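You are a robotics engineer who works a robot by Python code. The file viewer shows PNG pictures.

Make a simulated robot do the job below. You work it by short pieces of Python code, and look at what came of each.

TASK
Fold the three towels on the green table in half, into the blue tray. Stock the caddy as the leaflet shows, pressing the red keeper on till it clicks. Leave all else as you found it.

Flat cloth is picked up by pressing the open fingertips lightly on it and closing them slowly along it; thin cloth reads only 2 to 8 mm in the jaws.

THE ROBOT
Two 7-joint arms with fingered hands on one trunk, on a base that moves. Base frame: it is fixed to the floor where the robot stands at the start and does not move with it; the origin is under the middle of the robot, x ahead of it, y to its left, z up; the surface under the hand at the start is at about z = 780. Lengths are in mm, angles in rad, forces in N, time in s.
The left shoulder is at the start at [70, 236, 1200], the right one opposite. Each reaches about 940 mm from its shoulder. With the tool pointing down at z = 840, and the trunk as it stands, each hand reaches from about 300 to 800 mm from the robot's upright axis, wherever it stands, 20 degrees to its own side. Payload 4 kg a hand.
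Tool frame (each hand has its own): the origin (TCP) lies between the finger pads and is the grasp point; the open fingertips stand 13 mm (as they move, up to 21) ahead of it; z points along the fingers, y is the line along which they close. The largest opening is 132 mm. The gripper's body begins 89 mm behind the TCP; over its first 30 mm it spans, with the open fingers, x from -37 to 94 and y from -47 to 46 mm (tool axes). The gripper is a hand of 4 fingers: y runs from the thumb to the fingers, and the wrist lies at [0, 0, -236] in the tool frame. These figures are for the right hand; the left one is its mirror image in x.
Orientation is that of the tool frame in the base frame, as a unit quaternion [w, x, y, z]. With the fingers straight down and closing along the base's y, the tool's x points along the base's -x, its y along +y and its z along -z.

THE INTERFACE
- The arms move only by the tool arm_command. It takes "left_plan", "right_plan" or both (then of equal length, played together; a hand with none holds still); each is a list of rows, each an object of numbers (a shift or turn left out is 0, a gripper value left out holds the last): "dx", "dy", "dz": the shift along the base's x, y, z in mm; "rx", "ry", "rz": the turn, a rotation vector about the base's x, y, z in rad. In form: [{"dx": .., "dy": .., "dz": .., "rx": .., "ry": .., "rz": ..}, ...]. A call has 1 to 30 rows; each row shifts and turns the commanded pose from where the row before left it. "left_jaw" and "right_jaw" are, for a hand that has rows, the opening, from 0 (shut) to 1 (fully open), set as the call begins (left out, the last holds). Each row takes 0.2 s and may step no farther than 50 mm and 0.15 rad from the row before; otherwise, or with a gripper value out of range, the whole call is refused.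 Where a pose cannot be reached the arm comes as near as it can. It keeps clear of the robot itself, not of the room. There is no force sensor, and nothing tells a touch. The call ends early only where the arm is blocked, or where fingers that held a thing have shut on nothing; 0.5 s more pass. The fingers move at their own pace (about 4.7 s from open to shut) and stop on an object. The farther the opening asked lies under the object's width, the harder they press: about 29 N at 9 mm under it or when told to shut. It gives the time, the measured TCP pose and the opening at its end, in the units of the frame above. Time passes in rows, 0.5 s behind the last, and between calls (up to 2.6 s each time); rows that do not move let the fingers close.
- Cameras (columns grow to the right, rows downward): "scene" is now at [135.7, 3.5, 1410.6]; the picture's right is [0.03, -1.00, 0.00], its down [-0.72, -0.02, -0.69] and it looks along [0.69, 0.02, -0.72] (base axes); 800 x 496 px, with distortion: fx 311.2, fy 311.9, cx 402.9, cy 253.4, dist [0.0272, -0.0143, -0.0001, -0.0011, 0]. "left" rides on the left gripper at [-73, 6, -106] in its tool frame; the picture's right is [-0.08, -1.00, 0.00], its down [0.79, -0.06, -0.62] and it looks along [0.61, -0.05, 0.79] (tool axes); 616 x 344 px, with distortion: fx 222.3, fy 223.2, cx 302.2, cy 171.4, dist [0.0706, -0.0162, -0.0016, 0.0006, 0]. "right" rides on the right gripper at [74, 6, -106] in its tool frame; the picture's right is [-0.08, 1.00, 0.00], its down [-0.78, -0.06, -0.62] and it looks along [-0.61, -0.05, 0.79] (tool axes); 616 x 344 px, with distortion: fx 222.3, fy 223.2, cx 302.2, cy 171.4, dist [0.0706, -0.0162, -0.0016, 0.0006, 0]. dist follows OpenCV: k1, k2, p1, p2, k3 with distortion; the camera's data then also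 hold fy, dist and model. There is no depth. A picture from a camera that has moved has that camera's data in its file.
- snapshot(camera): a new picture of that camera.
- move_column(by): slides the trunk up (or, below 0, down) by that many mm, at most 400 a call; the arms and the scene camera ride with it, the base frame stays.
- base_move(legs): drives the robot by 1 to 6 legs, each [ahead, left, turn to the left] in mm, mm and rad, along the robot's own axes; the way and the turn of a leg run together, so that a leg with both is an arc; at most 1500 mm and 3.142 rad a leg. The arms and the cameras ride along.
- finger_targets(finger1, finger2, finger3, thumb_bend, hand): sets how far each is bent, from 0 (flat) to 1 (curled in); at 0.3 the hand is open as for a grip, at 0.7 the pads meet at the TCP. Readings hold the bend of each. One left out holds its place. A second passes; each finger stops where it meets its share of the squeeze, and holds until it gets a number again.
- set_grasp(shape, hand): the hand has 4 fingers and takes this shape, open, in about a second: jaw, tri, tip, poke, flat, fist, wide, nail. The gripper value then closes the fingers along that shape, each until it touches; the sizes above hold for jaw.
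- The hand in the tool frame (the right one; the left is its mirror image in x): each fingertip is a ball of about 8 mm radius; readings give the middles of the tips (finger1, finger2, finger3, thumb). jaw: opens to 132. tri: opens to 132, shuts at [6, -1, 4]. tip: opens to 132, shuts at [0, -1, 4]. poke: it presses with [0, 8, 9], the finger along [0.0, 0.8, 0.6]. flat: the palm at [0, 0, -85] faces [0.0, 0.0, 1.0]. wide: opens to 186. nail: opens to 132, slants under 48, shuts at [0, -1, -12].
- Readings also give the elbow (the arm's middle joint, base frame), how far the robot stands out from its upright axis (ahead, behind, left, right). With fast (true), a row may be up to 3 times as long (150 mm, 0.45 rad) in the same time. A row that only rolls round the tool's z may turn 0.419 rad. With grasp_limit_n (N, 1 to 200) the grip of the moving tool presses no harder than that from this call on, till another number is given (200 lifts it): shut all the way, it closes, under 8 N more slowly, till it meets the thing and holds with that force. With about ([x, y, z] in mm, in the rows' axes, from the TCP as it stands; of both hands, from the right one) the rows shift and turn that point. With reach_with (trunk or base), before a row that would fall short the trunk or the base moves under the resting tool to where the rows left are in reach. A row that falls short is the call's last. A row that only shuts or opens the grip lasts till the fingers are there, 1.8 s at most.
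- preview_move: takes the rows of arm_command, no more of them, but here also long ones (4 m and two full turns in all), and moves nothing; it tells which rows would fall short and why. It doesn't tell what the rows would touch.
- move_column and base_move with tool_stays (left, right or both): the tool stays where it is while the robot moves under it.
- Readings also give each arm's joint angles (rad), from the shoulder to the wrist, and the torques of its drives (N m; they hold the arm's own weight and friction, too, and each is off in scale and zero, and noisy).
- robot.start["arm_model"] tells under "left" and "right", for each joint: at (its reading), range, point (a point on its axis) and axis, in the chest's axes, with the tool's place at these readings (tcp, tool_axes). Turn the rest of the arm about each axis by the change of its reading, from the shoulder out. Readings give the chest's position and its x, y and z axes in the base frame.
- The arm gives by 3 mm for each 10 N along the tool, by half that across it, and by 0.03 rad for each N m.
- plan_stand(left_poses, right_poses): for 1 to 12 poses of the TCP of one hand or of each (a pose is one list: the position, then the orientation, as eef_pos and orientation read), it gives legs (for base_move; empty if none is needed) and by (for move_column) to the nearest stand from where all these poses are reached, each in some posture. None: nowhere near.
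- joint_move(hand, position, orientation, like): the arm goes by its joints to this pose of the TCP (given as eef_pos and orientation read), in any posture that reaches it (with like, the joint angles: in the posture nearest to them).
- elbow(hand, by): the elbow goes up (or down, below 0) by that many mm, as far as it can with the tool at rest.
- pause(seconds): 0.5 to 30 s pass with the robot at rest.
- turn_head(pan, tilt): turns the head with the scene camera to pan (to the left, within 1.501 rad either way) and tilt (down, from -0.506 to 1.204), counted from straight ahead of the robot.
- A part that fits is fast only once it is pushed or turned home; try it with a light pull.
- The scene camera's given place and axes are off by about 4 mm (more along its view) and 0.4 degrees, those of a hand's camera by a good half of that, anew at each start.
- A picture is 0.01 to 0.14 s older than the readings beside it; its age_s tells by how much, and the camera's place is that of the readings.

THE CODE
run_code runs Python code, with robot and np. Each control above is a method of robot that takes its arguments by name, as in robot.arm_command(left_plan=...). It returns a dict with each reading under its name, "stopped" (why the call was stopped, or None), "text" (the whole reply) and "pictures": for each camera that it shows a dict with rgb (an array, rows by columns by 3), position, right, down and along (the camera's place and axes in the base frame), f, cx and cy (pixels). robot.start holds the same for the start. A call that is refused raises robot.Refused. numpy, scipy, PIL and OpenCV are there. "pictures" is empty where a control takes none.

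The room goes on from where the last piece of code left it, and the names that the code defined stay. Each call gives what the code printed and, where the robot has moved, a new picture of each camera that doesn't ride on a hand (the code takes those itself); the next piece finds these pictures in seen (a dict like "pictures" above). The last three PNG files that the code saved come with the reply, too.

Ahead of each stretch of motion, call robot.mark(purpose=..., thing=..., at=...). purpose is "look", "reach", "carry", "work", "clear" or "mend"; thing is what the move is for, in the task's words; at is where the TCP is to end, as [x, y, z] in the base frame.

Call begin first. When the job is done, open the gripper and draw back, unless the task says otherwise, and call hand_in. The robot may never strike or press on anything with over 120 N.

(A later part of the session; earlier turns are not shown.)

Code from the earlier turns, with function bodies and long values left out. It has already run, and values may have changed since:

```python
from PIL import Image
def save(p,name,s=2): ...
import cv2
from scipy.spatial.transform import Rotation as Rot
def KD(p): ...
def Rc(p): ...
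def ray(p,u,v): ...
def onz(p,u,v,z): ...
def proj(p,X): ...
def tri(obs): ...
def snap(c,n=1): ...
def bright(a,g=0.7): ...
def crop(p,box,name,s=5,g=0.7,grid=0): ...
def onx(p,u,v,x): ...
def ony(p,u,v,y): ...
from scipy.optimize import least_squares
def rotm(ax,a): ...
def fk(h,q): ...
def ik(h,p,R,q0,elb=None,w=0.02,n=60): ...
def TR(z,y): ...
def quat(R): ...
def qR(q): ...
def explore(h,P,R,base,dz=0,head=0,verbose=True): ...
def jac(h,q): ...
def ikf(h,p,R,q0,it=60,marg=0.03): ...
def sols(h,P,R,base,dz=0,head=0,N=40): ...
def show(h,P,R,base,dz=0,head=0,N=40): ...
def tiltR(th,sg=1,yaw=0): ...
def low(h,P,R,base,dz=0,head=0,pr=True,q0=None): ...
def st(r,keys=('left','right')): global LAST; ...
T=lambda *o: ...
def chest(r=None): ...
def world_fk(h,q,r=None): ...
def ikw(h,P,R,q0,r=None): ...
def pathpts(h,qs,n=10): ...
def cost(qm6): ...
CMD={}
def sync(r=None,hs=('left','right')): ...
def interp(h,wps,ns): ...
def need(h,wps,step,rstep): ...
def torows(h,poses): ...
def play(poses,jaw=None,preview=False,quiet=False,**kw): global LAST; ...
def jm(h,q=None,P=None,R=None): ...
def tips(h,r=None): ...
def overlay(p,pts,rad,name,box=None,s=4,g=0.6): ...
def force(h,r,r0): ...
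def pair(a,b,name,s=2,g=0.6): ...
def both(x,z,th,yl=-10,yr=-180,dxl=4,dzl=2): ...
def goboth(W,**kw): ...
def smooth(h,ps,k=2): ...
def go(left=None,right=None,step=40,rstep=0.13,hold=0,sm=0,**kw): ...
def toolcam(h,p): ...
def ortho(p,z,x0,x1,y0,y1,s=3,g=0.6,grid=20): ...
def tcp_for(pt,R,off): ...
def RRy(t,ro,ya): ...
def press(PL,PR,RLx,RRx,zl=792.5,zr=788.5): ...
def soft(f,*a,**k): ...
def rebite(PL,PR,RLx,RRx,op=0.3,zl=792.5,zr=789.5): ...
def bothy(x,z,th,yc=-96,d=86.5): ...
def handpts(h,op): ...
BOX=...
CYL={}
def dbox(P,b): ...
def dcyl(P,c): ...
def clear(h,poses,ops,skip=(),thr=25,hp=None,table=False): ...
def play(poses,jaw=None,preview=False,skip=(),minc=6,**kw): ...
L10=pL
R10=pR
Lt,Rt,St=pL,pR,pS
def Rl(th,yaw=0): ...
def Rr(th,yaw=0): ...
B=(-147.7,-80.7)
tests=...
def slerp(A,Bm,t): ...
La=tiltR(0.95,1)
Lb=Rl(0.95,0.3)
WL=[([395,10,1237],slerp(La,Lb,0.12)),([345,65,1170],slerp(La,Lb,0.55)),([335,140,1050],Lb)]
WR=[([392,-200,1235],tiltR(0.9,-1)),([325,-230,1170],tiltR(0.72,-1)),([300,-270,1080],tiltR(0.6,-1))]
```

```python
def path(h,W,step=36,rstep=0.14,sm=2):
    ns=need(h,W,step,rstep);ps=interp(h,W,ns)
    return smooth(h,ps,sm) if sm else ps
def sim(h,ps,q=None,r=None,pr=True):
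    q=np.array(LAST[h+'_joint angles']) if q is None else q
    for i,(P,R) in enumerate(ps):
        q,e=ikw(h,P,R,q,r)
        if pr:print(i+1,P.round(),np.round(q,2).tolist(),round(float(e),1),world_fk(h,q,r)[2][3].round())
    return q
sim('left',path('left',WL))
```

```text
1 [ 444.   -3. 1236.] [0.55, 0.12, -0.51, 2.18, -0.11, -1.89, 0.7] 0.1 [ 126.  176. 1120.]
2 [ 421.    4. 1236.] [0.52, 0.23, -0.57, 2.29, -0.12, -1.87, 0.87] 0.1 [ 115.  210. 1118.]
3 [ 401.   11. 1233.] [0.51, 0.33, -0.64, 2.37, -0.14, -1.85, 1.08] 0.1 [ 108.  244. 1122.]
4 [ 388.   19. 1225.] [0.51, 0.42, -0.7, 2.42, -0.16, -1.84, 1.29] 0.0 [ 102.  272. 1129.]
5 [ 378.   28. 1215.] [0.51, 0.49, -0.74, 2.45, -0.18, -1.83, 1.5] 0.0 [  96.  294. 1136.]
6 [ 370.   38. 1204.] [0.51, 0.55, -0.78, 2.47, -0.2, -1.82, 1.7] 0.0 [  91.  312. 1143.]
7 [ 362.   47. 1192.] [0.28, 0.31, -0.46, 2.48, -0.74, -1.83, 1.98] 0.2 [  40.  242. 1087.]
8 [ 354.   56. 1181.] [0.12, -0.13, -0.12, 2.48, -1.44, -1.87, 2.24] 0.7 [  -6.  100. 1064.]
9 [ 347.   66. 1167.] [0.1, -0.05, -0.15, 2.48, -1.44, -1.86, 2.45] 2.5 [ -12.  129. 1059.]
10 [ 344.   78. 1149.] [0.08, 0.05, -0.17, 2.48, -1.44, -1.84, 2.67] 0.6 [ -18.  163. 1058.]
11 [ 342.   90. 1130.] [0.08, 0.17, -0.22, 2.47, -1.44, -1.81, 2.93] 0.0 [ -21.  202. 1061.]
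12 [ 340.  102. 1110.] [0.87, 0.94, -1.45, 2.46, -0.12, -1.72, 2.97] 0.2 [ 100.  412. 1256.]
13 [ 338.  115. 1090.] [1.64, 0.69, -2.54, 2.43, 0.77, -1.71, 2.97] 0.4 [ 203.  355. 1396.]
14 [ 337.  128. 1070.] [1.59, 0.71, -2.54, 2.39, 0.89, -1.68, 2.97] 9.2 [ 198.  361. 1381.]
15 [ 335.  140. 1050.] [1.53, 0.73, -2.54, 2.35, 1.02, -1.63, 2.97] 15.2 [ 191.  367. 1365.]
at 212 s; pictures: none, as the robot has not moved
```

```python
La=tiltR(0.75,1);Lb=Rl(0.9,0.35)
WL=[([405,-8,1237],tiltR(0.92,1)),([352,0,1140],La),([352,50,1030],slerp(La,Lb,0.4)),([365,130,980],Lb)]
WR=[([400,-190,1235],tiltR(0.9,-1)),([338,-215,1135],tiltR(0.72,-1)),([325,-250,1080],tiltR(0.6,-1)),([320,-270,1070],tiltR(0.55,-1))]
qL=sim('left',path('left',WL));qR_=sim('right',path('right',WR))
r=go(left=WL,right=WR,step=36,rstep=0.14,sm=2,preview=True)
```

```text
1 [ 438.   -9. 1234.] [0.54, 0.12, -0.52, 2.19, -0.13, -1.89, 0.66] 0.1 [ 124.  175. 1119.]
2 [ 412.   -8. 1228.] [0.5, 0.2, -0.58, 2.29, -0.15, -1.88, 0.76] 0.0 [ 111.  201. 1113.]
3 [ 393.   -6. 1211.] [0.46, 0.25, -0.62, 2.34, -0.16, -1.88, 0.82] 0.0 [  96.  217. 1107.]
4 [ 378.   -4. 1188.] [0.41, 0.27, -0.64, 2.36, -0.16, -1.87, 0.84] 0.0 [  80.  226. 1100.]
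5 [ 366.   -2. 1165.] [0.36, 0.3, -0.65, 2.37, -0.16, -1.85, 0.87] 0.0 [  64.  234. 1094.]
6 [ 357.    2. 1142.] [0.32, 0.34, -0.67, 2.38, -0.16, -1.82, 0.94] 0.0 [  49.  248. 1092.]
7 [ 353.    9. 1122.] [0.3, 0.41, -0.7, 2.38, -0.16, -1.77, 1.08] 0.0 [  40.  270. 1096.]
8 [ 352.   17. 1103.] [0.3, 0.5, -0.75, 2.37, -0.18, -1.7, 1.3] 0.1 [  38.  298. 1108.]
9 [ 352.   25. 1085.] [0.35, 0.6, -0.84, 2.35, -0.21, -1.64, 1.56] 0.1 [  43.  326. 1126.]
10 [ 352.   33. 1067.] [0.43, 0.69, -0.96, 2.33, -0.25, -1.59, 1.85] 0.1 [  56.  351. 1151.]
11 [ 352.   42. 1049.] [0.55, 0.77, -1.13, 2.31, -0.3, -1.56, 2.15] 0.2 [  75.  370. 1178.]
12 [ 353.   51. 1035.] [0.69, 0.81, -1.3, 2.28, -0.33, -1.54, 2.44] 0.1 [  95.  379. 1204.]
13 [ 354.   60. 1025.] [0.8, 0.83, -1.44, 2.26, -0.35, -1.53, 2.68] 0.0 [ 110.  384. 1225.]
14 [ 355.   70. 1018.] [0.88, 0.84, -1.55, 2.24, -0.34, -1.53, 2.88] 0.0 [ 120.  386. 1239.]
15 [ 357.   80. 1011.] [0.98, 0.84, -1.71, 2.23, -0.19, -1.53, 2.97] 0.1 [ 132.  388. 1257.]
16 [ 358.   90. 1005.] [1.11, 0.83, -1.92, 2.21, 0.09, -1.54, 2.97] 0.2 [ 147.  385. 1277.]
17 [360. 100. 999.] [1.18, 0.8, -2.07, 2.19, 0.34, -1.54, 2.97] 0.1 [ 159.  379. 1288.]
18 [362. 110. 992.] [1.22, 0.77, -2.18, 2.17, 0.56, -1.55, 2.97] 0.0 [ 167.  372. 1293.]
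19 [363. 120. 986.] [1.23, 0.74, -2.24, 2.14, 0.75, -1.56, 2.97] 0.0 [ 172.  365. 1291.]
20 [365. 130. 980.] [1.21, 0.73, -2.26, 2.11, 0.91, -1.57, 2.97] 0.0 [ 173.  361. 1286.]
1 [ 431. -186. 1231.] [2.24, 0.38, -2.11, 2.19, -1.14, -0.45, 0.17] 0.0 [ 189. -428. 1595.]
2 [ 406. -191. 1225.] [2.25, 0.36, -2.12, 2.3, -1.2, -0.52, 0.31] 0.0 [ 189. -420. 1599.]
3 [ 385. -196. 1208.] [2.24, 0.34, -2.14, 2.36, -1.22, -0.56, 0.4] 0.0 [ 193. -413. 1596.]
4 [ 369. -202. 1185.] [2.21, 0.33, -2.16, 2.4, -1.22, -0.58, 0.44] 0.0 [ 200. -412. 1586.]
5 [ 354. -209. 1160.] [2.17, 0.34, -2.19, 2.42, -1.21, -0.61, 0.44] 0.0 [ 208. -413. 1574.]
6 [ 341. -219. 1134.] [2.12, 0.36, -2.22, 2.43, -1.18, -0.63, 0.42] 0.0 [ 214. -422. 1558.]
7 [ 332. -233. 1108.] [2.07, 0.42, -2.26, 2.42, -1.13, -0.65, 0.33] 0.0 [ 215. -442. 1540.]
8 [ 326. -251. 1087.] [2.04, 0.5, -2.3, 2.41, -1.07, -0.65, 0.21] 0.0 [ 210. -470. 1523.]
9 [ 320. -270. 1070.] [2.02, 0.59, -2.33, 2.4, -1.01, -0.64, 0.07] 0.0 [ 199. -498. 1511.]
every row is in reach
left fingertips at the last pose, as now bent (base frame): [[374.0, 162.0, 995.0], [359.0, 158.0, 978.0], [346.0, 153.0, 960.0], [378.0, 103.0, 978.0]]
right fingertips at the last pose, as now bent (base frame): [[299.0, -292.0, 1052.0], [298.0, -269.0, 1051.0], [299.0, -246.0, 1050.0], [346.0, -269.0, 1082.0]]
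at 212 s; pictures: scene
```

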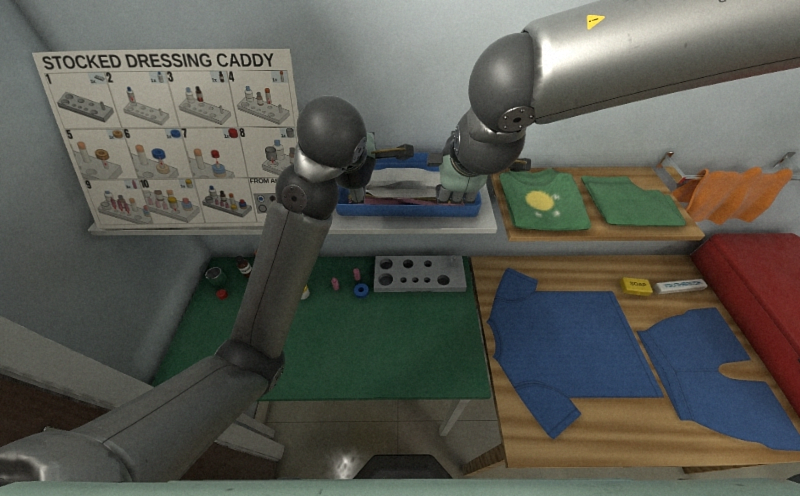

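```python
WL=[([405,-8,1237],tiltR(0.92,1)),([352,5,1140],tiltR(0.75,1)),([348,60,1060],tiltR(0.7,1)),([348,110,1020],tiltR(0.7,1,0.1))]
WR=[([400,-190,1235],tiltR(0.9,-1)),([338,-215,1135],tiltR(0.72,-1)),([325,-240,1070],tiltR(0.55,-1)),([320,-250,1030],tiltR(0.45,-1))]
ns=np.max([need('left',WL,38,0.14),need('right',WR,38,0.14)],0)
qL=sim('left',smooth('left',interp('left',WL,ns)));qR_=sim('right',smooth('right',interp('right',WR,ns)))
r=go(left=WL,right=WR,step=38,rstep=0.14,sm=2,preview=True)
```

```text
1 [ 438.   -9. 1234.] [0.54, 0.12, -0.52, 2.19, -0.13, -1.89, 0.66] 0.1 [ 124.  175. 1119.]
2 [ 412.   -7. 1228.] [0.5, 0.2, -0.58, 2.29, -0.15, -1.88, 0.76] 0.0 [ 110.  201. 1113.]
3 [ 393.   -5. 1211.] [0.46, 0.25, -0.61, 2.34, -0.16, -1.88, 0.81] 0.0 [  95.  217. 1107.]
4 [ 378.   -2. 1188.] [0.4, 0.28, -0.63, 2.37, -0.16, -1.87, 0.83] 0.0 [  78.  226. 1099.]
5 [ 366.    3. 1164.] [0.35, 0.3, -0.63, 2.38, -0.15, -1.85, 0.84] 0.0 [  60.  235. 1093.]
6 [ 356.   11. 1139.] [0.28, 0.33, -0.62, 2.39, -0.14, -1.81, 0.84] 0.0 [  39.  246. 1087.]
7 [ 351.   24. 1113.] [0.21, 0.37, -0.6, 2.38, -0.12, -1.75, 0.82] 0.0 [  15.  260. 1084.]
8 [ 349.   42. 1087.] [0.13, 0.42, -0.56, 2.37, -0.1, -1.67, 0.79] 0.0 [ -10.  275. 1083.]
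9 [ 348.   62. 1062.] [0.06, 0.46, -0.51, 2.35, -0.08, -1.59, 0.78] 0.0 [ -33.  289. 1085.]
10 [ 348.   85. 1040.] [0.0, 0.51, -0.49, 2.33, -0.07, -1.52, 0.8] 0.0 [ -49.  307. 1091.]
11 [ 348.  110. 1020.] [-0.03, 0.58, -0.48, 2.3, -0.05, -1.45, 0.85] 0.0 [ -60.  327. 1101.]
1 [ 431. -186. 1231.] [2.24, 0.38, -2.11, 2.19, -1.14, -0.45, 0.17] 0.0 [ 189. -428. 1595.]
2 [ 406. -191. 1225.] [2.25, 0.36, -2.12, 2.3, -1.2, -0.52, 0.31] 0.0 [ 189. -420. 1599.]
3 [ 385. -196. 1208.] [2.24, 0.34, -2.14, 2.36, -1.22, -0.56, 0.4] 0.0 [ 193. -413. 1596.]
4 [ 369. -202. 1185.] [2.21, 0.33, -2.16, 2.4, -1.22, -0.58, 0.44] 0.0 [ 200. -412. 1586.]
5 [ 354. -209. 1160.] [2.17, 0.34, -2.19, 2.42, -1.21, -0.6, 0.45] 0.0 [ 208. -413. 1574.]
6 [ 342. -216. 1136.] [2.12, 0.35, -2.22, 2.42, -1.19, -0.62, 0.43] 0.0 [ 214. -419. 1560.]
7 [ 334. -223. 1114.] [2.08, 0.39, -2.24, 2.41, -1.15, -0.63, 0.36] 0.0 [ 218. -431. 1545.]
8 [ 329. -231. 1092.] [2.04, 0.43, -2.26, 2.39, -1.1, -0.62, 0.28] 0.0 [ 219. -445. 1529.]
9 [ 326. -239. 1071.] [2.0, 0.47, -2.29, 2.36, -1.05, -0.61, 0.19] 0.0 [ 219. -458. 1515.]
10 [ 323. -245. 1050.] [1.96, 0.5, -2.3, 2.32, -1.0, -0.58, 0.11] 0.0 [ 219. -468. 1501.]
11 [ 320. -250. 1030.] [1.92, 0.52, -2.32, 2.28, -0.96, -0.56, 0.04] 0.0 [ 220. -475. 1488.]
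every row is in reach
left fingertips at the last pose, as now bent (base frame): [[375.0, 90.0, 1033.0], [373.0, 113.0, 1035.0], [370.0, 136.0, 1035.0], [328.0, 108.0, 998.0]]
right fingertips at the last pose, as now bent (base frame): [[297.0, -273.0, 1013.0], [297.0, -250.0, 1013.0], [297.0, -227.0, 1012.0], [347.0, -250.0, 1039.0]]
at 212 s; pictures: scene
```

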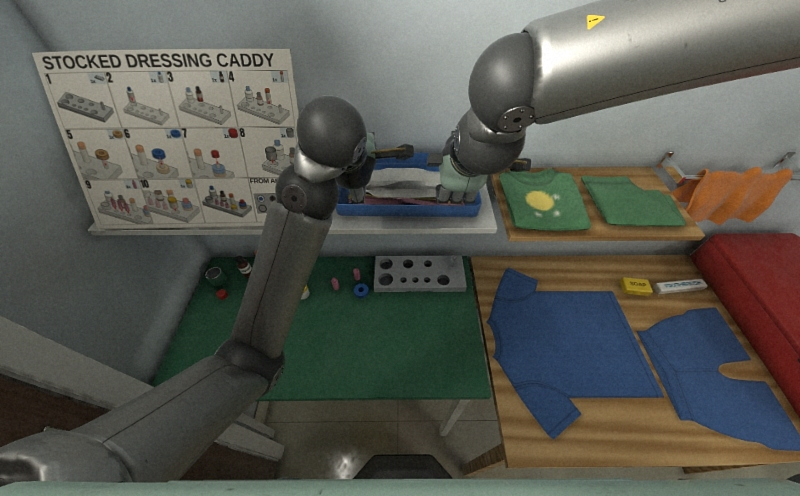

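```python
WL=[([405,-8,1237],tiltR(0.92,1)),([350,5,1140],tiltR(0.75,1)),([348,70,1040],tiltR(0.7,1))]
WR=[([400,-190,1235],tiltR(0.9,-1)),([338,-215,1135],tiltR(0.72,-1)),([322,-248,1040],tiltR(0.47,-1))]
robot.mark(purpose='clear',thing='grey towel',at=[348,70,1040])
r=go(left=WL,right=WR,step=40,rstep=0.14,sm=2)
S12=snap('scene',4)
crop(S12,(310,130,510,240),'c1.png',7,grid=20)
```

```text
stopped None t 214.9 base [-147.7, -80.7, -0.007] chest [-146.3, -84.4, 1399.9] out [540.0, 290.0, 460.0, 480.0]
  left [348.1, 70.0, 1041.0] [0.241, 0.663, 0.666, 0.243] open 38.6 elb [-46.9, 298.9, 1086.0] 
     q [0.012, 0.485, -0.503, 2.335, -0.079, -1.52, 0.768] tq [6.42, 3.71, -0.14, 6.76, 0.44, 0.63, 0.18]
  right [321.2, -248.1, 1040.1] [0.166, -0.687, 0.688, -0.165] open 38.2 elb [215.0, -490.0, 1470.1] 
     q [1.864, 0.579, -2.208, 2.309, -1.077, -0.593, 0.052] tq [19.99, -3.08, 5.38, -0.88, -0.1, -0.5, 0.2]
   err left [0.1 0.  1. ] [0.001, 0.001, 0.005]
   err right [-0.8 -0.1  0.1] [0.002, -0.002, -0.001]
at 215 s; pictures: scene, c1.png
```

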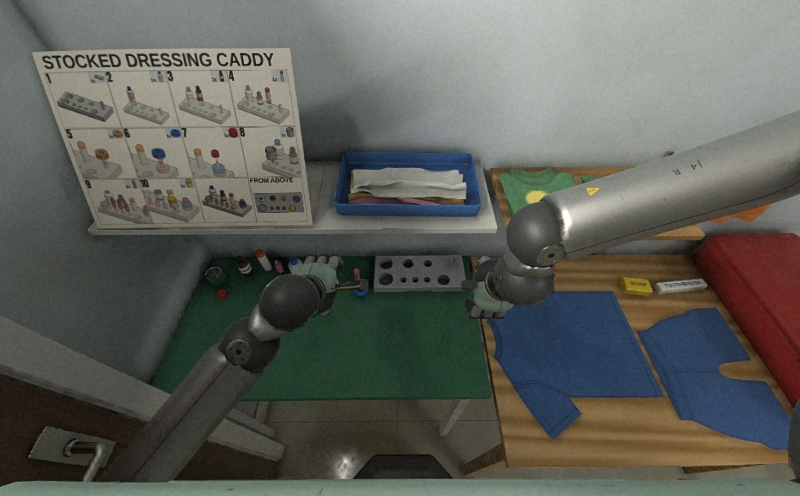

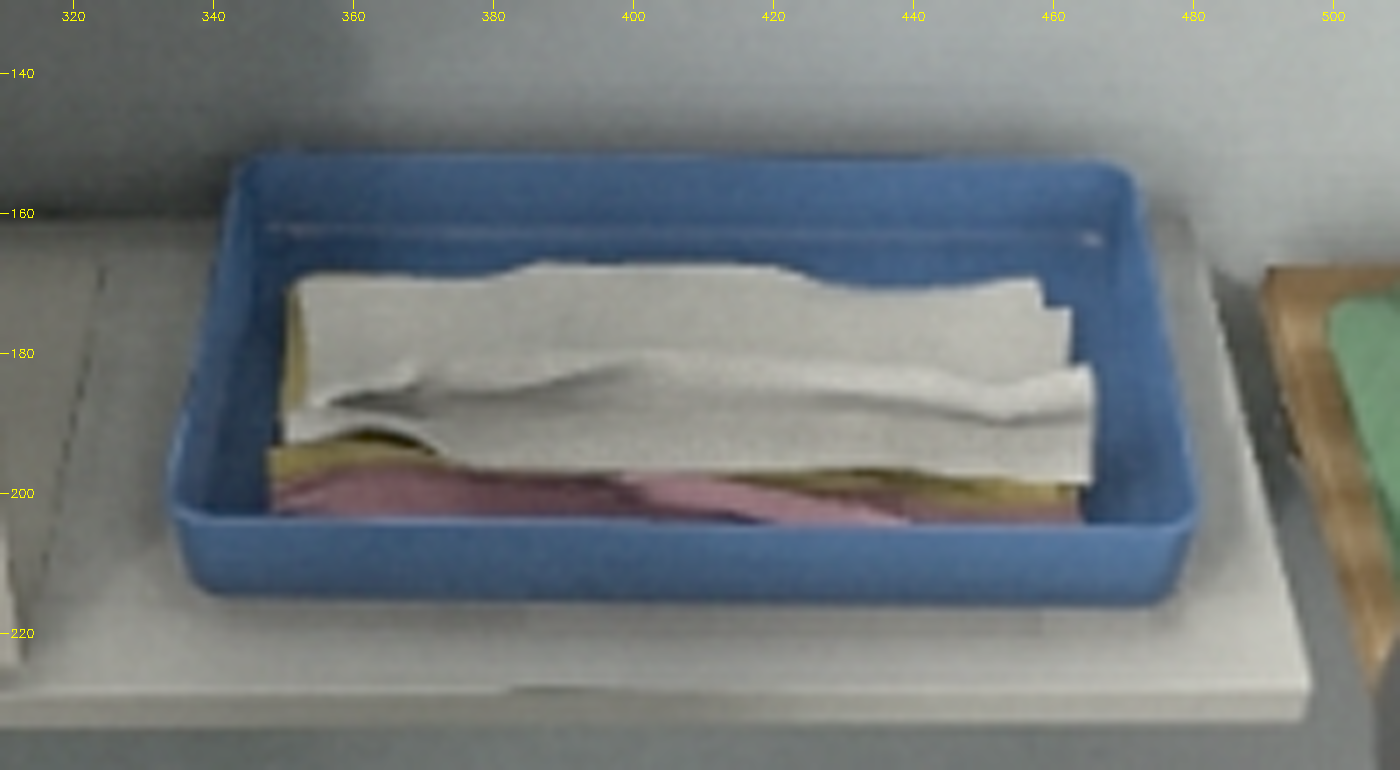

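```python
robot.mark(purpose='reach',thing='saline bottle',at=[440,236,900])
r=robot.move_column(by=-70);st(r)
L12=snap('left',3);R12=snap('right',3)
r=robot.base_move(legs=[[0,0,-0.47]]);st(r);sync(r)
L13=snap('left',3);R13=snap('right',3)
Image.fromarray(np.vstack([np.hstack([cv2.resize(bright(p['rgb'],0.6),None,fx=1.5,fy=1.5,interpolation=cv2.INTER_CUBIC) for p in ps]) for ps in((L12,R12),(L13,R13))])).save('h.png')
```

```text
stopped None t 216.3 base [-147.7, -80.7, -0.007] chest [-146.4, -84.3, 1331.0] out [540.0, 290.0, 460.0, 480.0]
  left [347.9, 70.1, 971.0] [0.241, 0.663, 0.665, 0.243] open 38.6 elb [-49.9, 295.2, 1015.1] 
     q [0.002, 0.468, -0.476, 2.334, -0.138, -1.518, 0.798] tq [6.2, 3.23, -0.45, 6.56, 0.49, 0.7, 0.12]
  right [321.2, -247.6, 970.3] [0.167, -0.687, 0.687, -0.166] open 38.2 elb [215.9, -489.0, 1401.2] 
     q [1.864, 0.576, -2.21, 2.307, -1.075, -0.595, 0.052] tq [18.43, -2.99, 5.26, -1.22, 0.07, -0.55, 0.11]
stopped None t 217.9 base [-152.0, -83.5, -0.48] chest [-147.6, -86.9, 1330.5] out [540.0, 290.0, 460.0, 490.0]
  left [363.0, -175.8, 970.8] [0.291, 0.801, 0.491, 0.18] open 38.6 elb [113.1, 206.9, 1015.1] 
     q [0.003, 0.471, -0.48, 2.334, -0.133, -1.518, 0.796] tq [5.78, 3.66, -0.02, 6.69, 0.54, 0.56, 0.13]
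  right [193.9, -446.0, 969.9] [0.124, -0.506, 0.83, -0.2] open 38.2 elb [-11.1, -612.0, 1400.9] 
     q [1.864, 0.578, -2.21, 2.307, -1.073, -0.597, 0.049] tq [19.07, -3.25, 5.97, -1.37, 0.16, -0.55, 0.12]
at 218 s; pictures: scene, h.png
```

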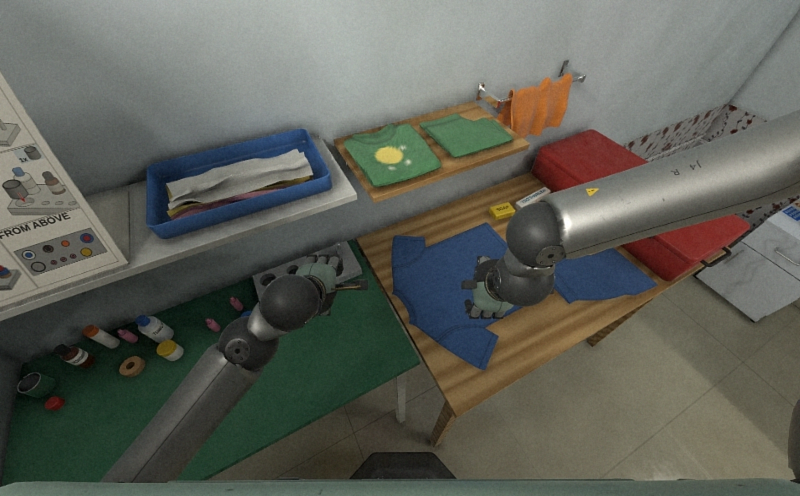

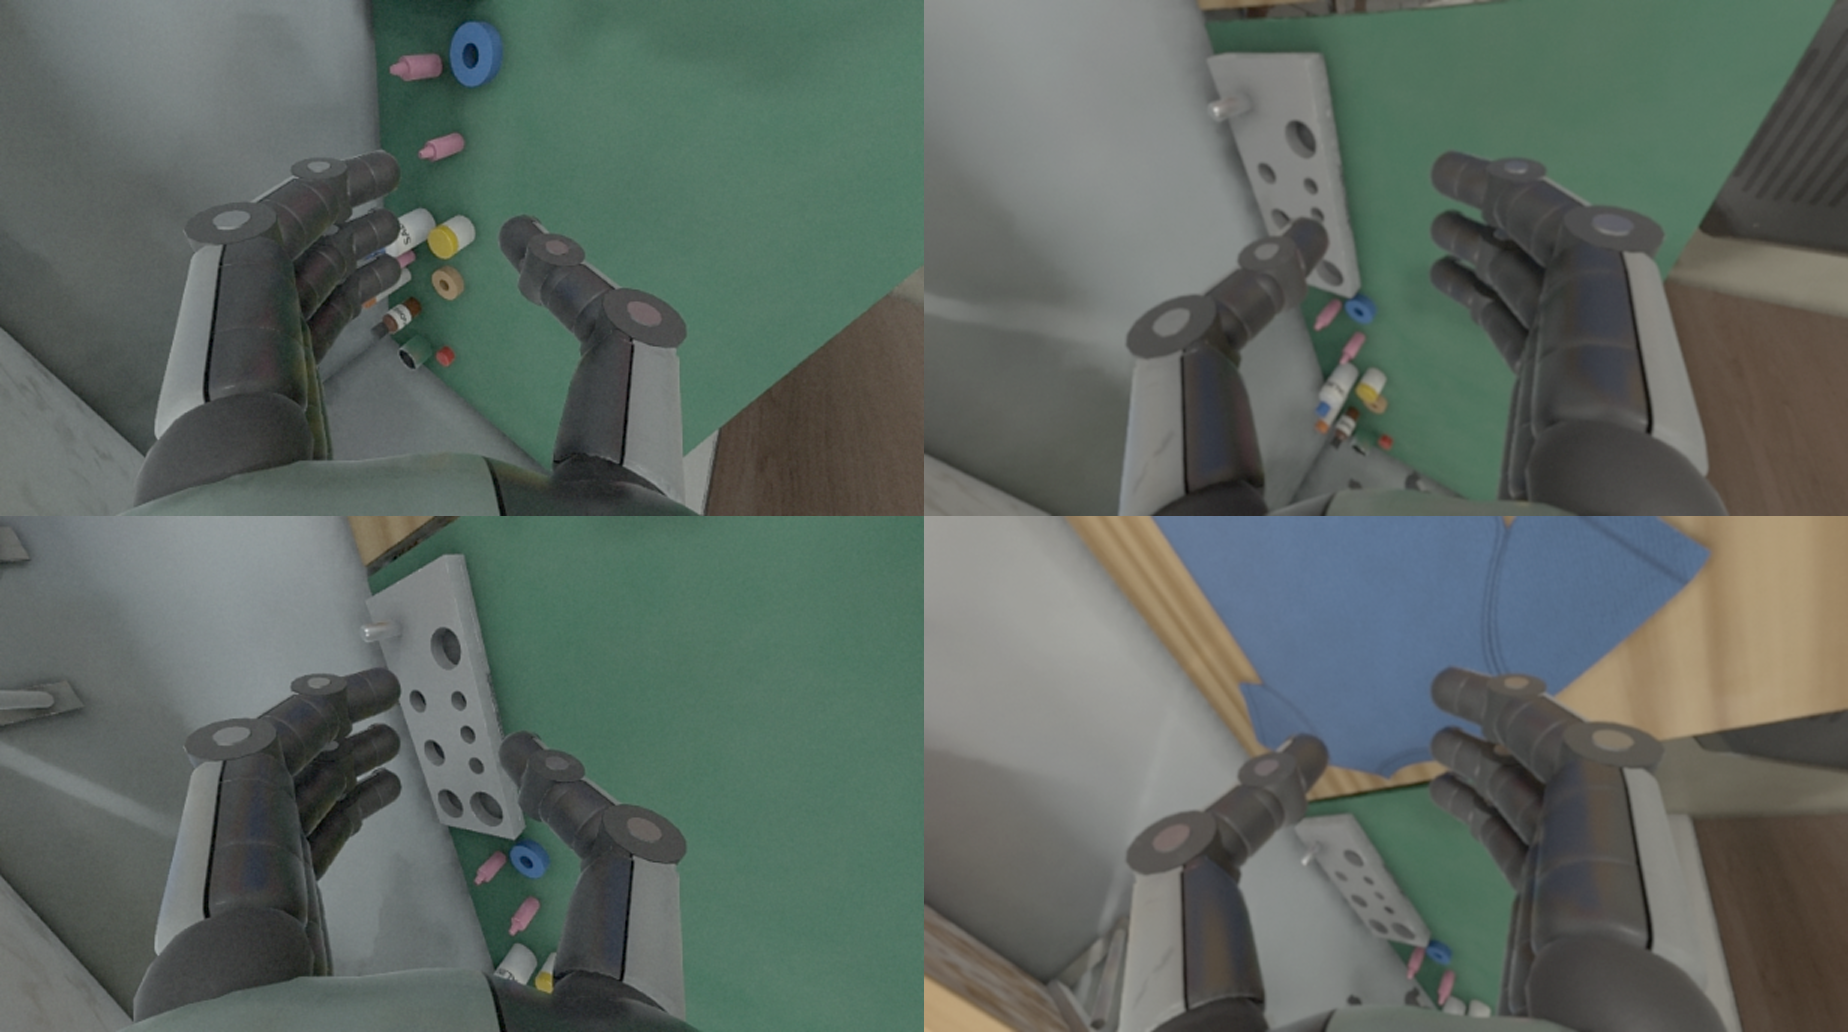

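```python
r=robot.turn_head(pan=0.7,tilt=0.9)
r=robot.set_grasp(shape='tip',hand='left');st(r);print(r['text'])
P,R=np.array(r['left_eef_pos']),qR(r['left_orientation'])
print(((tips('left')-P)@R).round(1))
S14=snap('scene',4);L14=snap('left',3)
Image.fromarray(cv2.resize(bright(L14['rgb'],0.6),None,fx=2.5,fy=2.5,interpolation=cv2.INTER_CUBIC)).save('h.png')
Image.fromarray(cv2.resize(bright(S14['rgb'],0.6)[150:420,200:680],None,fx=3.5,fy=3.5,interpolation=cv2.INTER_CUBIC)).save('s.png')
```

```text
stopped None t 220.3 base [-152.0, -83.5, -0.48] chest [-146.9, -85.9, 1330.7] out [580.0, 290.0, 460.0, 480.0]
  left [363.4, -174.9, 970.6] [0.291, 0.801, 0.491, 0.179] open 123.6 elb [113.1, 206.9, 1015.1] 
     q [0.002, 0.469, -0.478, 2.334, -0.133, -1.517, 0.794] tq [5.94, 3.33, -0.11, 7.01, 0.51, 0.66, 0.16]
  right [194.6, -445.3, 969.7] [0.123, -0.506, 0.83, -0.2] open 38.2 elb [-10.1, -612.0, 1401.1] 
     q [1.864, 0.576, -2.21, 2.306, -1.073, -0.595, 0.052] tq [18.91, -2.58, 5.84, -0.98, -0.06, -0.43, 0.12]
clock: 220.3
left_eef_pos: [363.4, -174.9, 970.6]
left_orientation: [0.291, 0.801, 0.491, 0.179]
left_opening: 123.6
left_shape: tip
left_bend: [0.05, 0.31, 0.06, 0.33]
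left_fingertips: [[-23.8, 99.6, -10.1], [-0.3, 72.2, 5.4], [23.8, 98.2, -9.8], [0.4, -71.3, 5.1]]
left_joint angles: [0.002, 0.469, -0.478, 2.334, -0.133, -1.517, 0.794]
left_joint torques: [5.94, 3.33, -0.11, 7.01, 0.51, 0.66, 0.16]
left_elbow: [113.1, 206.9, 1015.1]
right_eef_pos: [194.6, -445.3, 969.7]
right_orientation: [0.123, -0.506, 0.83, -0.2]
right_opening: 38.2
right_shape: jaw
right_bend: [0.58, 0.58, 0.58, 0.59]
right_fingertips: [[22.7, 27.1, 5.2], [0.2, 28.0, 5.3], [-22.3, 27.9, 6.5], [0.6, -28.8, 3.9]]
right_joint angles: [1.864, 0.576, -2.21, 2.306, -1.073, -0.595, 0.052]
right_joint torques: [18.91, -2.58, 5.84, -0.98, -0.06, -0.43, 0.12]
right_elbow: [-10.1, -612.0, 1401.1]
trunk travel left (down, up): [-810.0, 130.0]
robot x, y, heading: [-152.0, -83.5, -0.48]
stands out: [580.0, 290.0, 460.0, 480.0]
chest position: [-146.9, -85.9, 1330.7]
chest axes: [[0.8873, -0.4613, -0.0027], [0.4613, 0.8873, 0.0], [0.0024, -0.0012, 1.0]]
head pan, tilt: [0.7, 0.901]
[[-23.8  99.6 -10.1]
 [ -0.3  72.2   5.4]
 [ 23.8  98.2  -9.8]
 [  0.4 -71.3   5.1]]
at 220 s; pictures: scene, h.png, s.png
```

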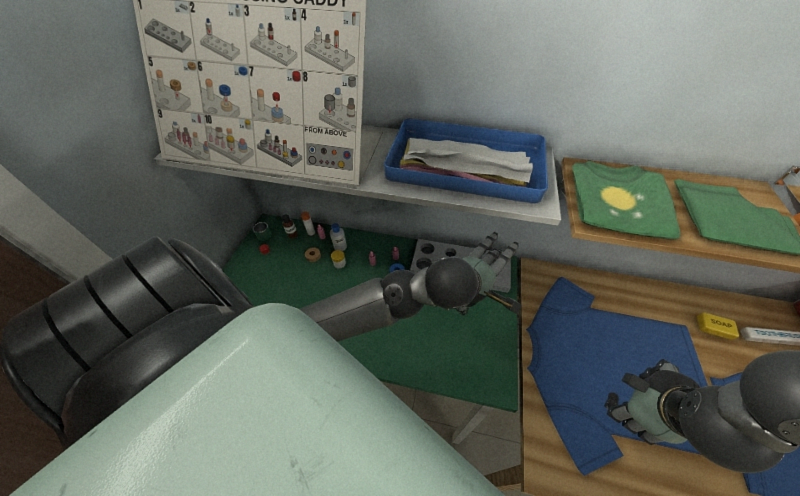

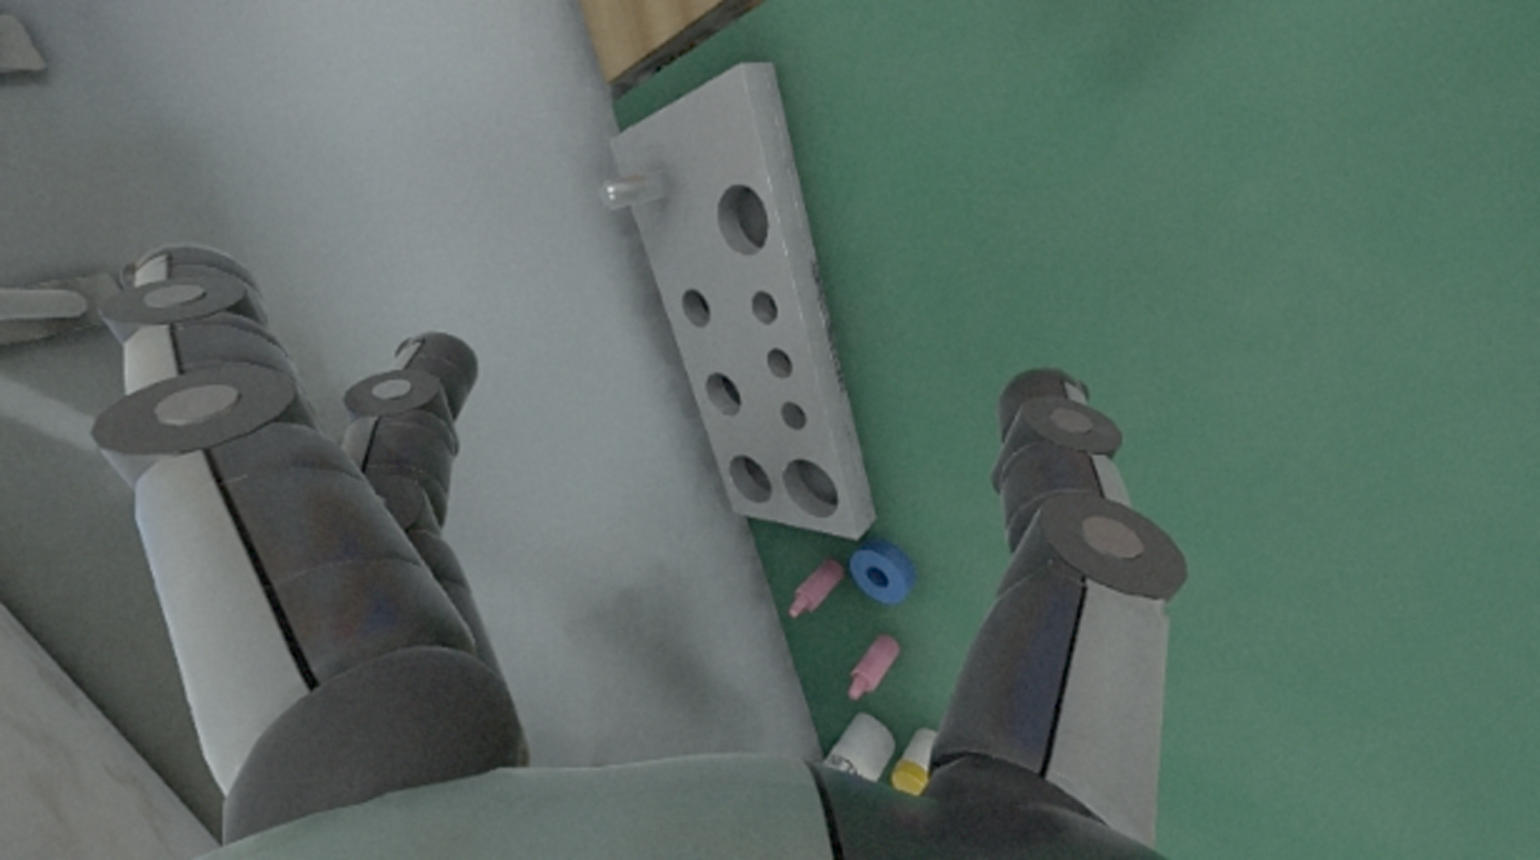

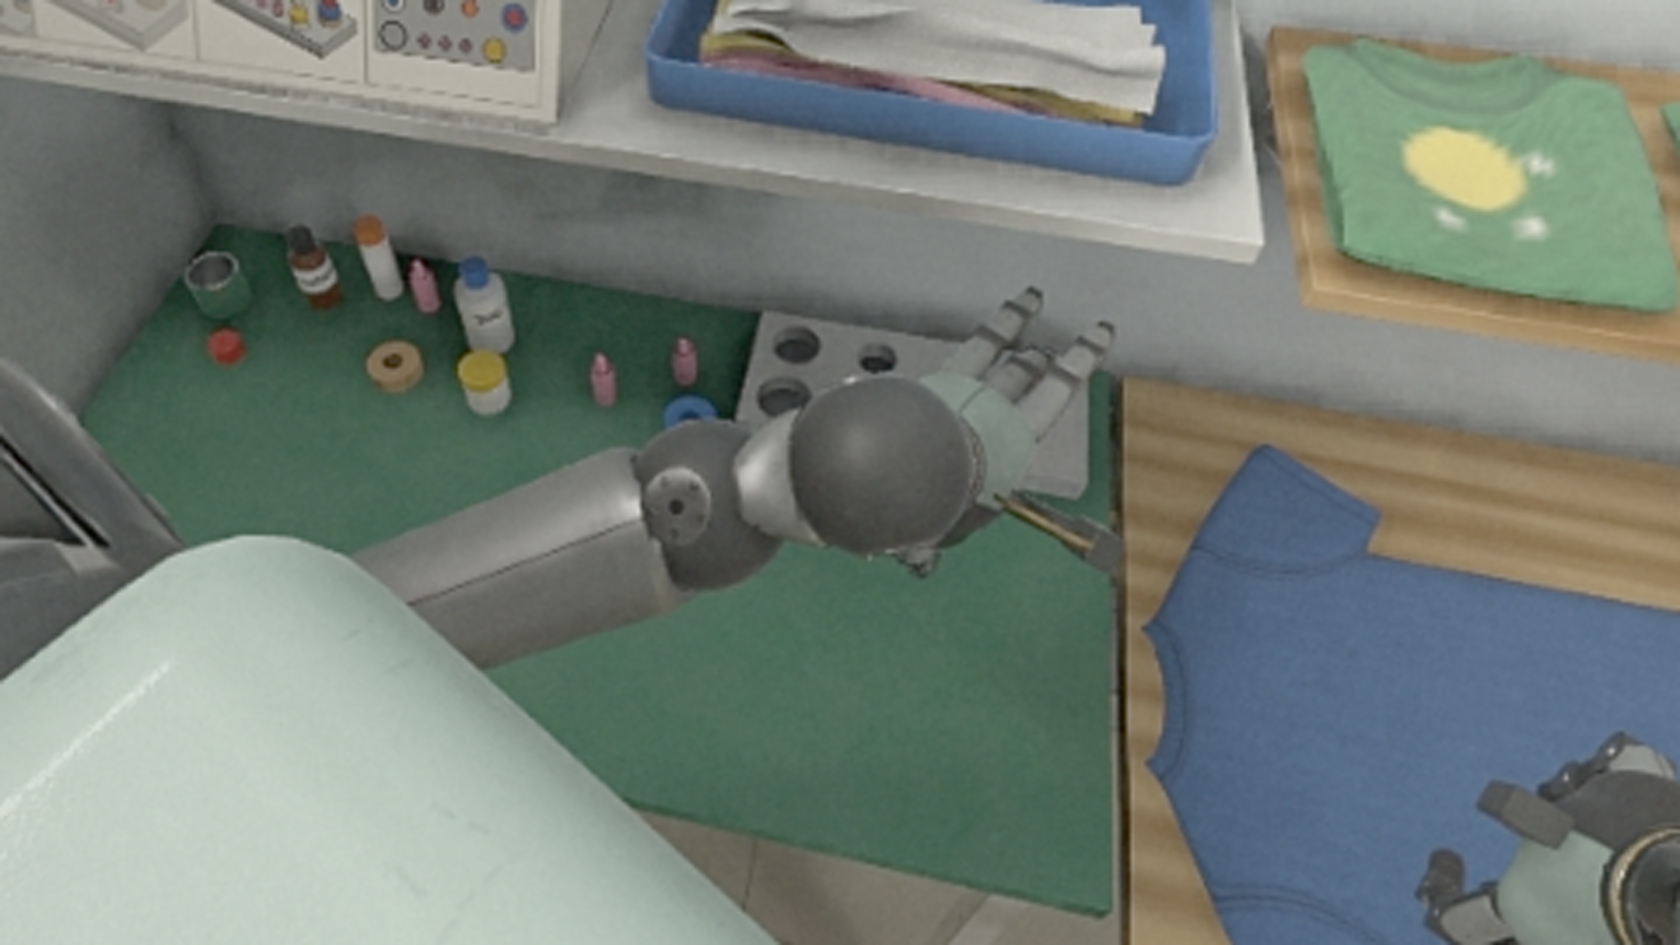

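```python
SHAPE={'left':'tip','right':'jaw'}
_handpts_jaw=handpts
def handpts(h,op):
    if SHAPE[h]!='tip': return _handpts_jaw(h,op)
    H=_handpts_jaw(h,op).copy()
    ch=[np.array(a,float) for a in((99,-10),(85,-32),(63,-57),(30,-90))];r=[8,9.5,11,13]
    for i0,x in((0,-23.8),(18,23.8)):
        j=i0
        for k in range(3):
            for t in(0,.33,.66): p=ch[k]*(1-t)+ch[k+1]*t;H[j]=[x,p[0],p[1],r[k]*(1-t)+r[k+1]*t];j+=1
    return H
ZT=780.
PARTS={'saline':(536,236,18.5,95),'iodine':(553,402,15,76),'tube':(576,349,11.5,82),'vA':(561,302,8,58),'vB':(494,118,8,58),'vC':(545,58,8,58),'tan':(485,305,22,16),'blue':(480,40,22,16),'jar':(478,217,17.5,41),'keeper':(470,455,12.5,20),'cup':(520,485,21,44)}
def setcyl():
    CYL.clear()
    for k,v in PARTS.items():
        z0=v[4] if len(v)>4 else ZT
        if k[0]=='v': CYL[k]=(v[0],v[1],v[2],z0,z0+42);CYL[k+'n']=(v[0],v[1],4,z0,z0+v[3])
        elif k=='saline': CYL[k]=(v[0],v[1],v[2],z0,z0+76);CYL[k+'n']=(v[0],v[1],10,z0,z0+v[3])
        elif k=='iodine': CYL[k]=(v[0],v[1],v[2],z0,z0+56);CYL[k+'n']=(v[0],v[1],9,z0,z0+v[3])
        else: CYL[k]=(v[0],v[1],v[2],z0,z0+v[3])
setcyl()
BOX['caddy']=([484,-282,770],[608,4,801])
def armclear(h,q,r=None):
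    P,R,pts=world_fk(h,q,r);out={}
    S=[(pts[1]*(1-t)+pts[3]*t,58) for t in np.linspace(0,1,8)]+[(pts[3]*(1-t)+pts[4]*t,55*(1-t)+42*t) for t in np.linspace(0,1,8)]+[(pts[5],46)]
    W=np.array([s[0] for s in S]);rr=np.array([s[1] for s in S])
    for n,b in list(BOX.items())+[('table',([178,-305,700],[640,560,781]))]:
        d=(dbox(W,b)-rr).min()
        if d<45:out[n]=round(float(d))
    return out
def jpath(h,q1,op=None,n=12,q0=None):
    q0=np.array(LAST[h+'_joint angles']) if q0 is None else q0;op=LAST[h+'_opening'] if op is None else op
    for t in np.linspace(0,1,n+1):
        q=q0+(q1-q0)*t;P,R,pts=world_fk(h,q)
        print(round(t,2),P.round(),'elb',pts[3].round(),{k:v[0] for k,v in clear(h,[(P,R)],[op],thr=40).items()},armclear(h,q))
B=(-150,-85);HD=-0.48;DZ=131
Ppre=[452,232,885]
q1=low('left',Ppre,Rl(1.0,0),B,DZ,HD,q0=np.array([.0,.3,0.3,1.7,0,-.6,2.0]))
for j7 in(1.6,1.9):
    s=least_squares(lambda q:np.concatenate([world_fk('left',q)[0]-Ppre,300*Rot.from_matrix(world_fk('left',q)[1]@Rl(1.0,0).T).as_rotvec(),[30*(q[6]-j7)]]),q1);print(s.x.round(2),world_fk('left',s.x)[2][3].round())
jpath('left',s.x)
```

```text
left err 0 mg 0.46(j4) [-0.68, 0.24, 0.59, 2.05, -0.22, -0.52, 2.19] elb [-101.  268. 1055.] J5 [ 179.  255. 1023.]
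[ 0.1 -0.3  1.4  2.  -1.  -0.8  1.6] [ 17.   1. 994.]
[-0.4 -0.1  0.9  2.  -0.6 -0.6  1.9] [-80. 128. 999.]
0.0 [ 361. -175.  973.] elb [ 112.  206. 1015.] {} {}
0.08 [ 391. -169.  982.] elb [  99.  199. 1009.] {} {}
0.17 [ 420. -156.  988.] elb [  85.  192. 1004.] {'shelf': 31.1} {}
0.25 [ 446. -136.  990.] elb [ 71. 186. 999.] {'shelf': 13.5} {}
0.33 [ 470. -111.  990.] elb [ 56. 179. 996.] {'shelf': 2.3} {}
0.42 [489. -79. 985.] elb [ 41. 173. 993.] {'shelf': 1.7} {'shelf': 44}
0.5 [504. -43. 977.] elb [ 25. 167. 991.] {'shelf': 5.7} {'shelf': 36}
0.58 [513.  -3. 966.] elb [  8. 161. 990.] {'shelf': 13.5} {'shelf': 34}
0.67 [516.  41. 952.] elb [ -9. 155. 989.] {'shelf': 24.8} {'shelf': 42}
0.75 [511.  87. 937.] elb [-26. 148. 990.] {'shelf': 38.9} {}
0.83 [499. 135. 919.] elb [-44. 142. 992.] {} {}
0.92 [480. 184. 902.] elb [-62. 135. 995.] {'salinen': 39.4} {}
1.0 [452. 232. 885.] elb [-80. 128. 999.] {} {}
at 220 s; pictures: none, as the robot has not moved
```

```python
def ikj(P,R,j7,q0=None,k=6):
    q0=np.array([-.2,.1,0.5,1.9,-.3,-.6,1.9]) if q0 is None else q0
    def f(q):
        a=world_fk('left',q);return np.concatenate([a[0]-P,300*Rot.from_matrix(a[1]@R.T).as_rotvec(),[10*(q[k]-j7)]])
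    return least_squares(f,q0).x
for Pm,ya in(([400,40,870],-0.1),([390,0,870],-0.2)):
    qm=ikj(Pm,Rl(1.0,ya),1.9);print(qm.round(2));jpath('left',qm,n=8)
    save=CMD['left'];CMD['left']=(np.array(Pm,float),Rl(1.0,ya))
    sim('left',path('left',[([452,232,885],Rl(1.0,0))],step=45,sm=0),q=qm);CMD['left']=save
```

```text
[-0.6  0.5 -0.3  2.2  0.7 -0.7  1.9]
0.0 [ 361. -175.  973.] elb [ 112.  206. 1015.] {} {}
0.12 [ 364. -168.  954.] elb [  93.  219. 1015.] {} {}
0.25 [ 369. -156.  937.] elb [  73.  232. 1016.] {} {}
0.38 [ 376. -139.  920.] elb [  54.  245. 1020.] {} {}
0.5 [ 384. -115.  906.] elb [  35.  257. 1025.] {} {}
0.62 [391. -84. 892.] elb [  17.  269. 1031.] {} {}
0.75 [397. -48. 882.] elb [  -1.  281. 1039.] {} {}
0.88 [400.  -6. 874.] elb [ -18.  293. 1049.] {} {}
1.0 [400.  40. 870.] elb [ -35.  304. 1060.] {} {'handle': 36}
1 [410.  78. 873.] [-0.66, 0.6, -0.18, 2.17, 0.62, -0.66, 2.05] 0.0 [ -28.  333. 1084.]
2 [421. 117. 876.] [-0.74, 0.68, -0.08, 2.15, 0.54, -0.64, 2.2] 0.0 [ -22.  358. 1110.]
3 [431. 155. 879.] [-0.82, 0.75, 0.03, 2.13, 0.46, -0.62, 2.35] 0.0 [ -16.  378. 1136.]
4 [442. 194. 882.] [-0.91, 0.8, 0.14, 2.1, 0.39, -0.58, 2.48] 0.0 [ -12.  394. 1160.]
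5 [452. 232. 885.] [-0.98, 0.84, 0.24, 2.05, 0.33, -0.53, 2.59] 0.0 [ -10.  405. 1181.]
[-0.5  0.6 -0.4  2.2  0.7 -0.7  1.9]
0.0 [ 361. -175.  973.] elb [ 112.  206. 1015.] {} {}
0.12 [ 361. -171.  954.] elb [  96.  220. 1016.] {} {}
0.25 [ 364. -162.  936.] elb [  80.  234. 1019.] {} {}
0.38 [ 369. -148.  920.] elb [  64.  248. 1023.] {} {}
0.5 [ 375. -128.  905.] elb [  49.  261. 1028.] {} {}
0.62 [ 380. -103.  893.] elb [  34.  274. 1034.] {} {}
0.75 [385. -73. 882.] elb [  20.  287. 1042.] {} {}
0.88 [389. -39. 874.] elb [   7.  299. 1051.] {} {'handle': 39}
1.0 [390.  -0. 870.] elb [  -6.  311. 1061.] {} {'handle': 30}
1 [400.  39. 872.] [-0.6, 0.67, -0.33, 2.17, 0.69, -0.66, 2.03] 0.0 [   0.  338. 1085.]
2 [411.  77. 875.] [-0.67, 0.76, -0.24, 2.17, 0.64, -0.65, 2.17] 0.0 [   7.  362. 1111.]
3 [421. 116. 878.] [-0.76, 0.84, -0.15, 2.15, 0.59, -0.64, 2.31] 0.0 [  14.  382. 1138.]
4 [431. 155. 880.] [-0.85, 0.9, -0.05, 2.13, 0.55, -0.62, 2.44] 0.0 [  20.  398. 1165.]
5 [442. 193. 882.] [-0.95, 0.96, 0.06, 2.09, 0.5, -0.59, 2.57] 0.0 [  25.  410. 1190.]
6 [452. 232. 885.] [-1.04, 0.99, 0.17, 2.04, 0.45, -0.56, 2.68] 0.0 [  27.  419. 1211.]
at 220 s; pictures: none, as the robot has not moved
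```

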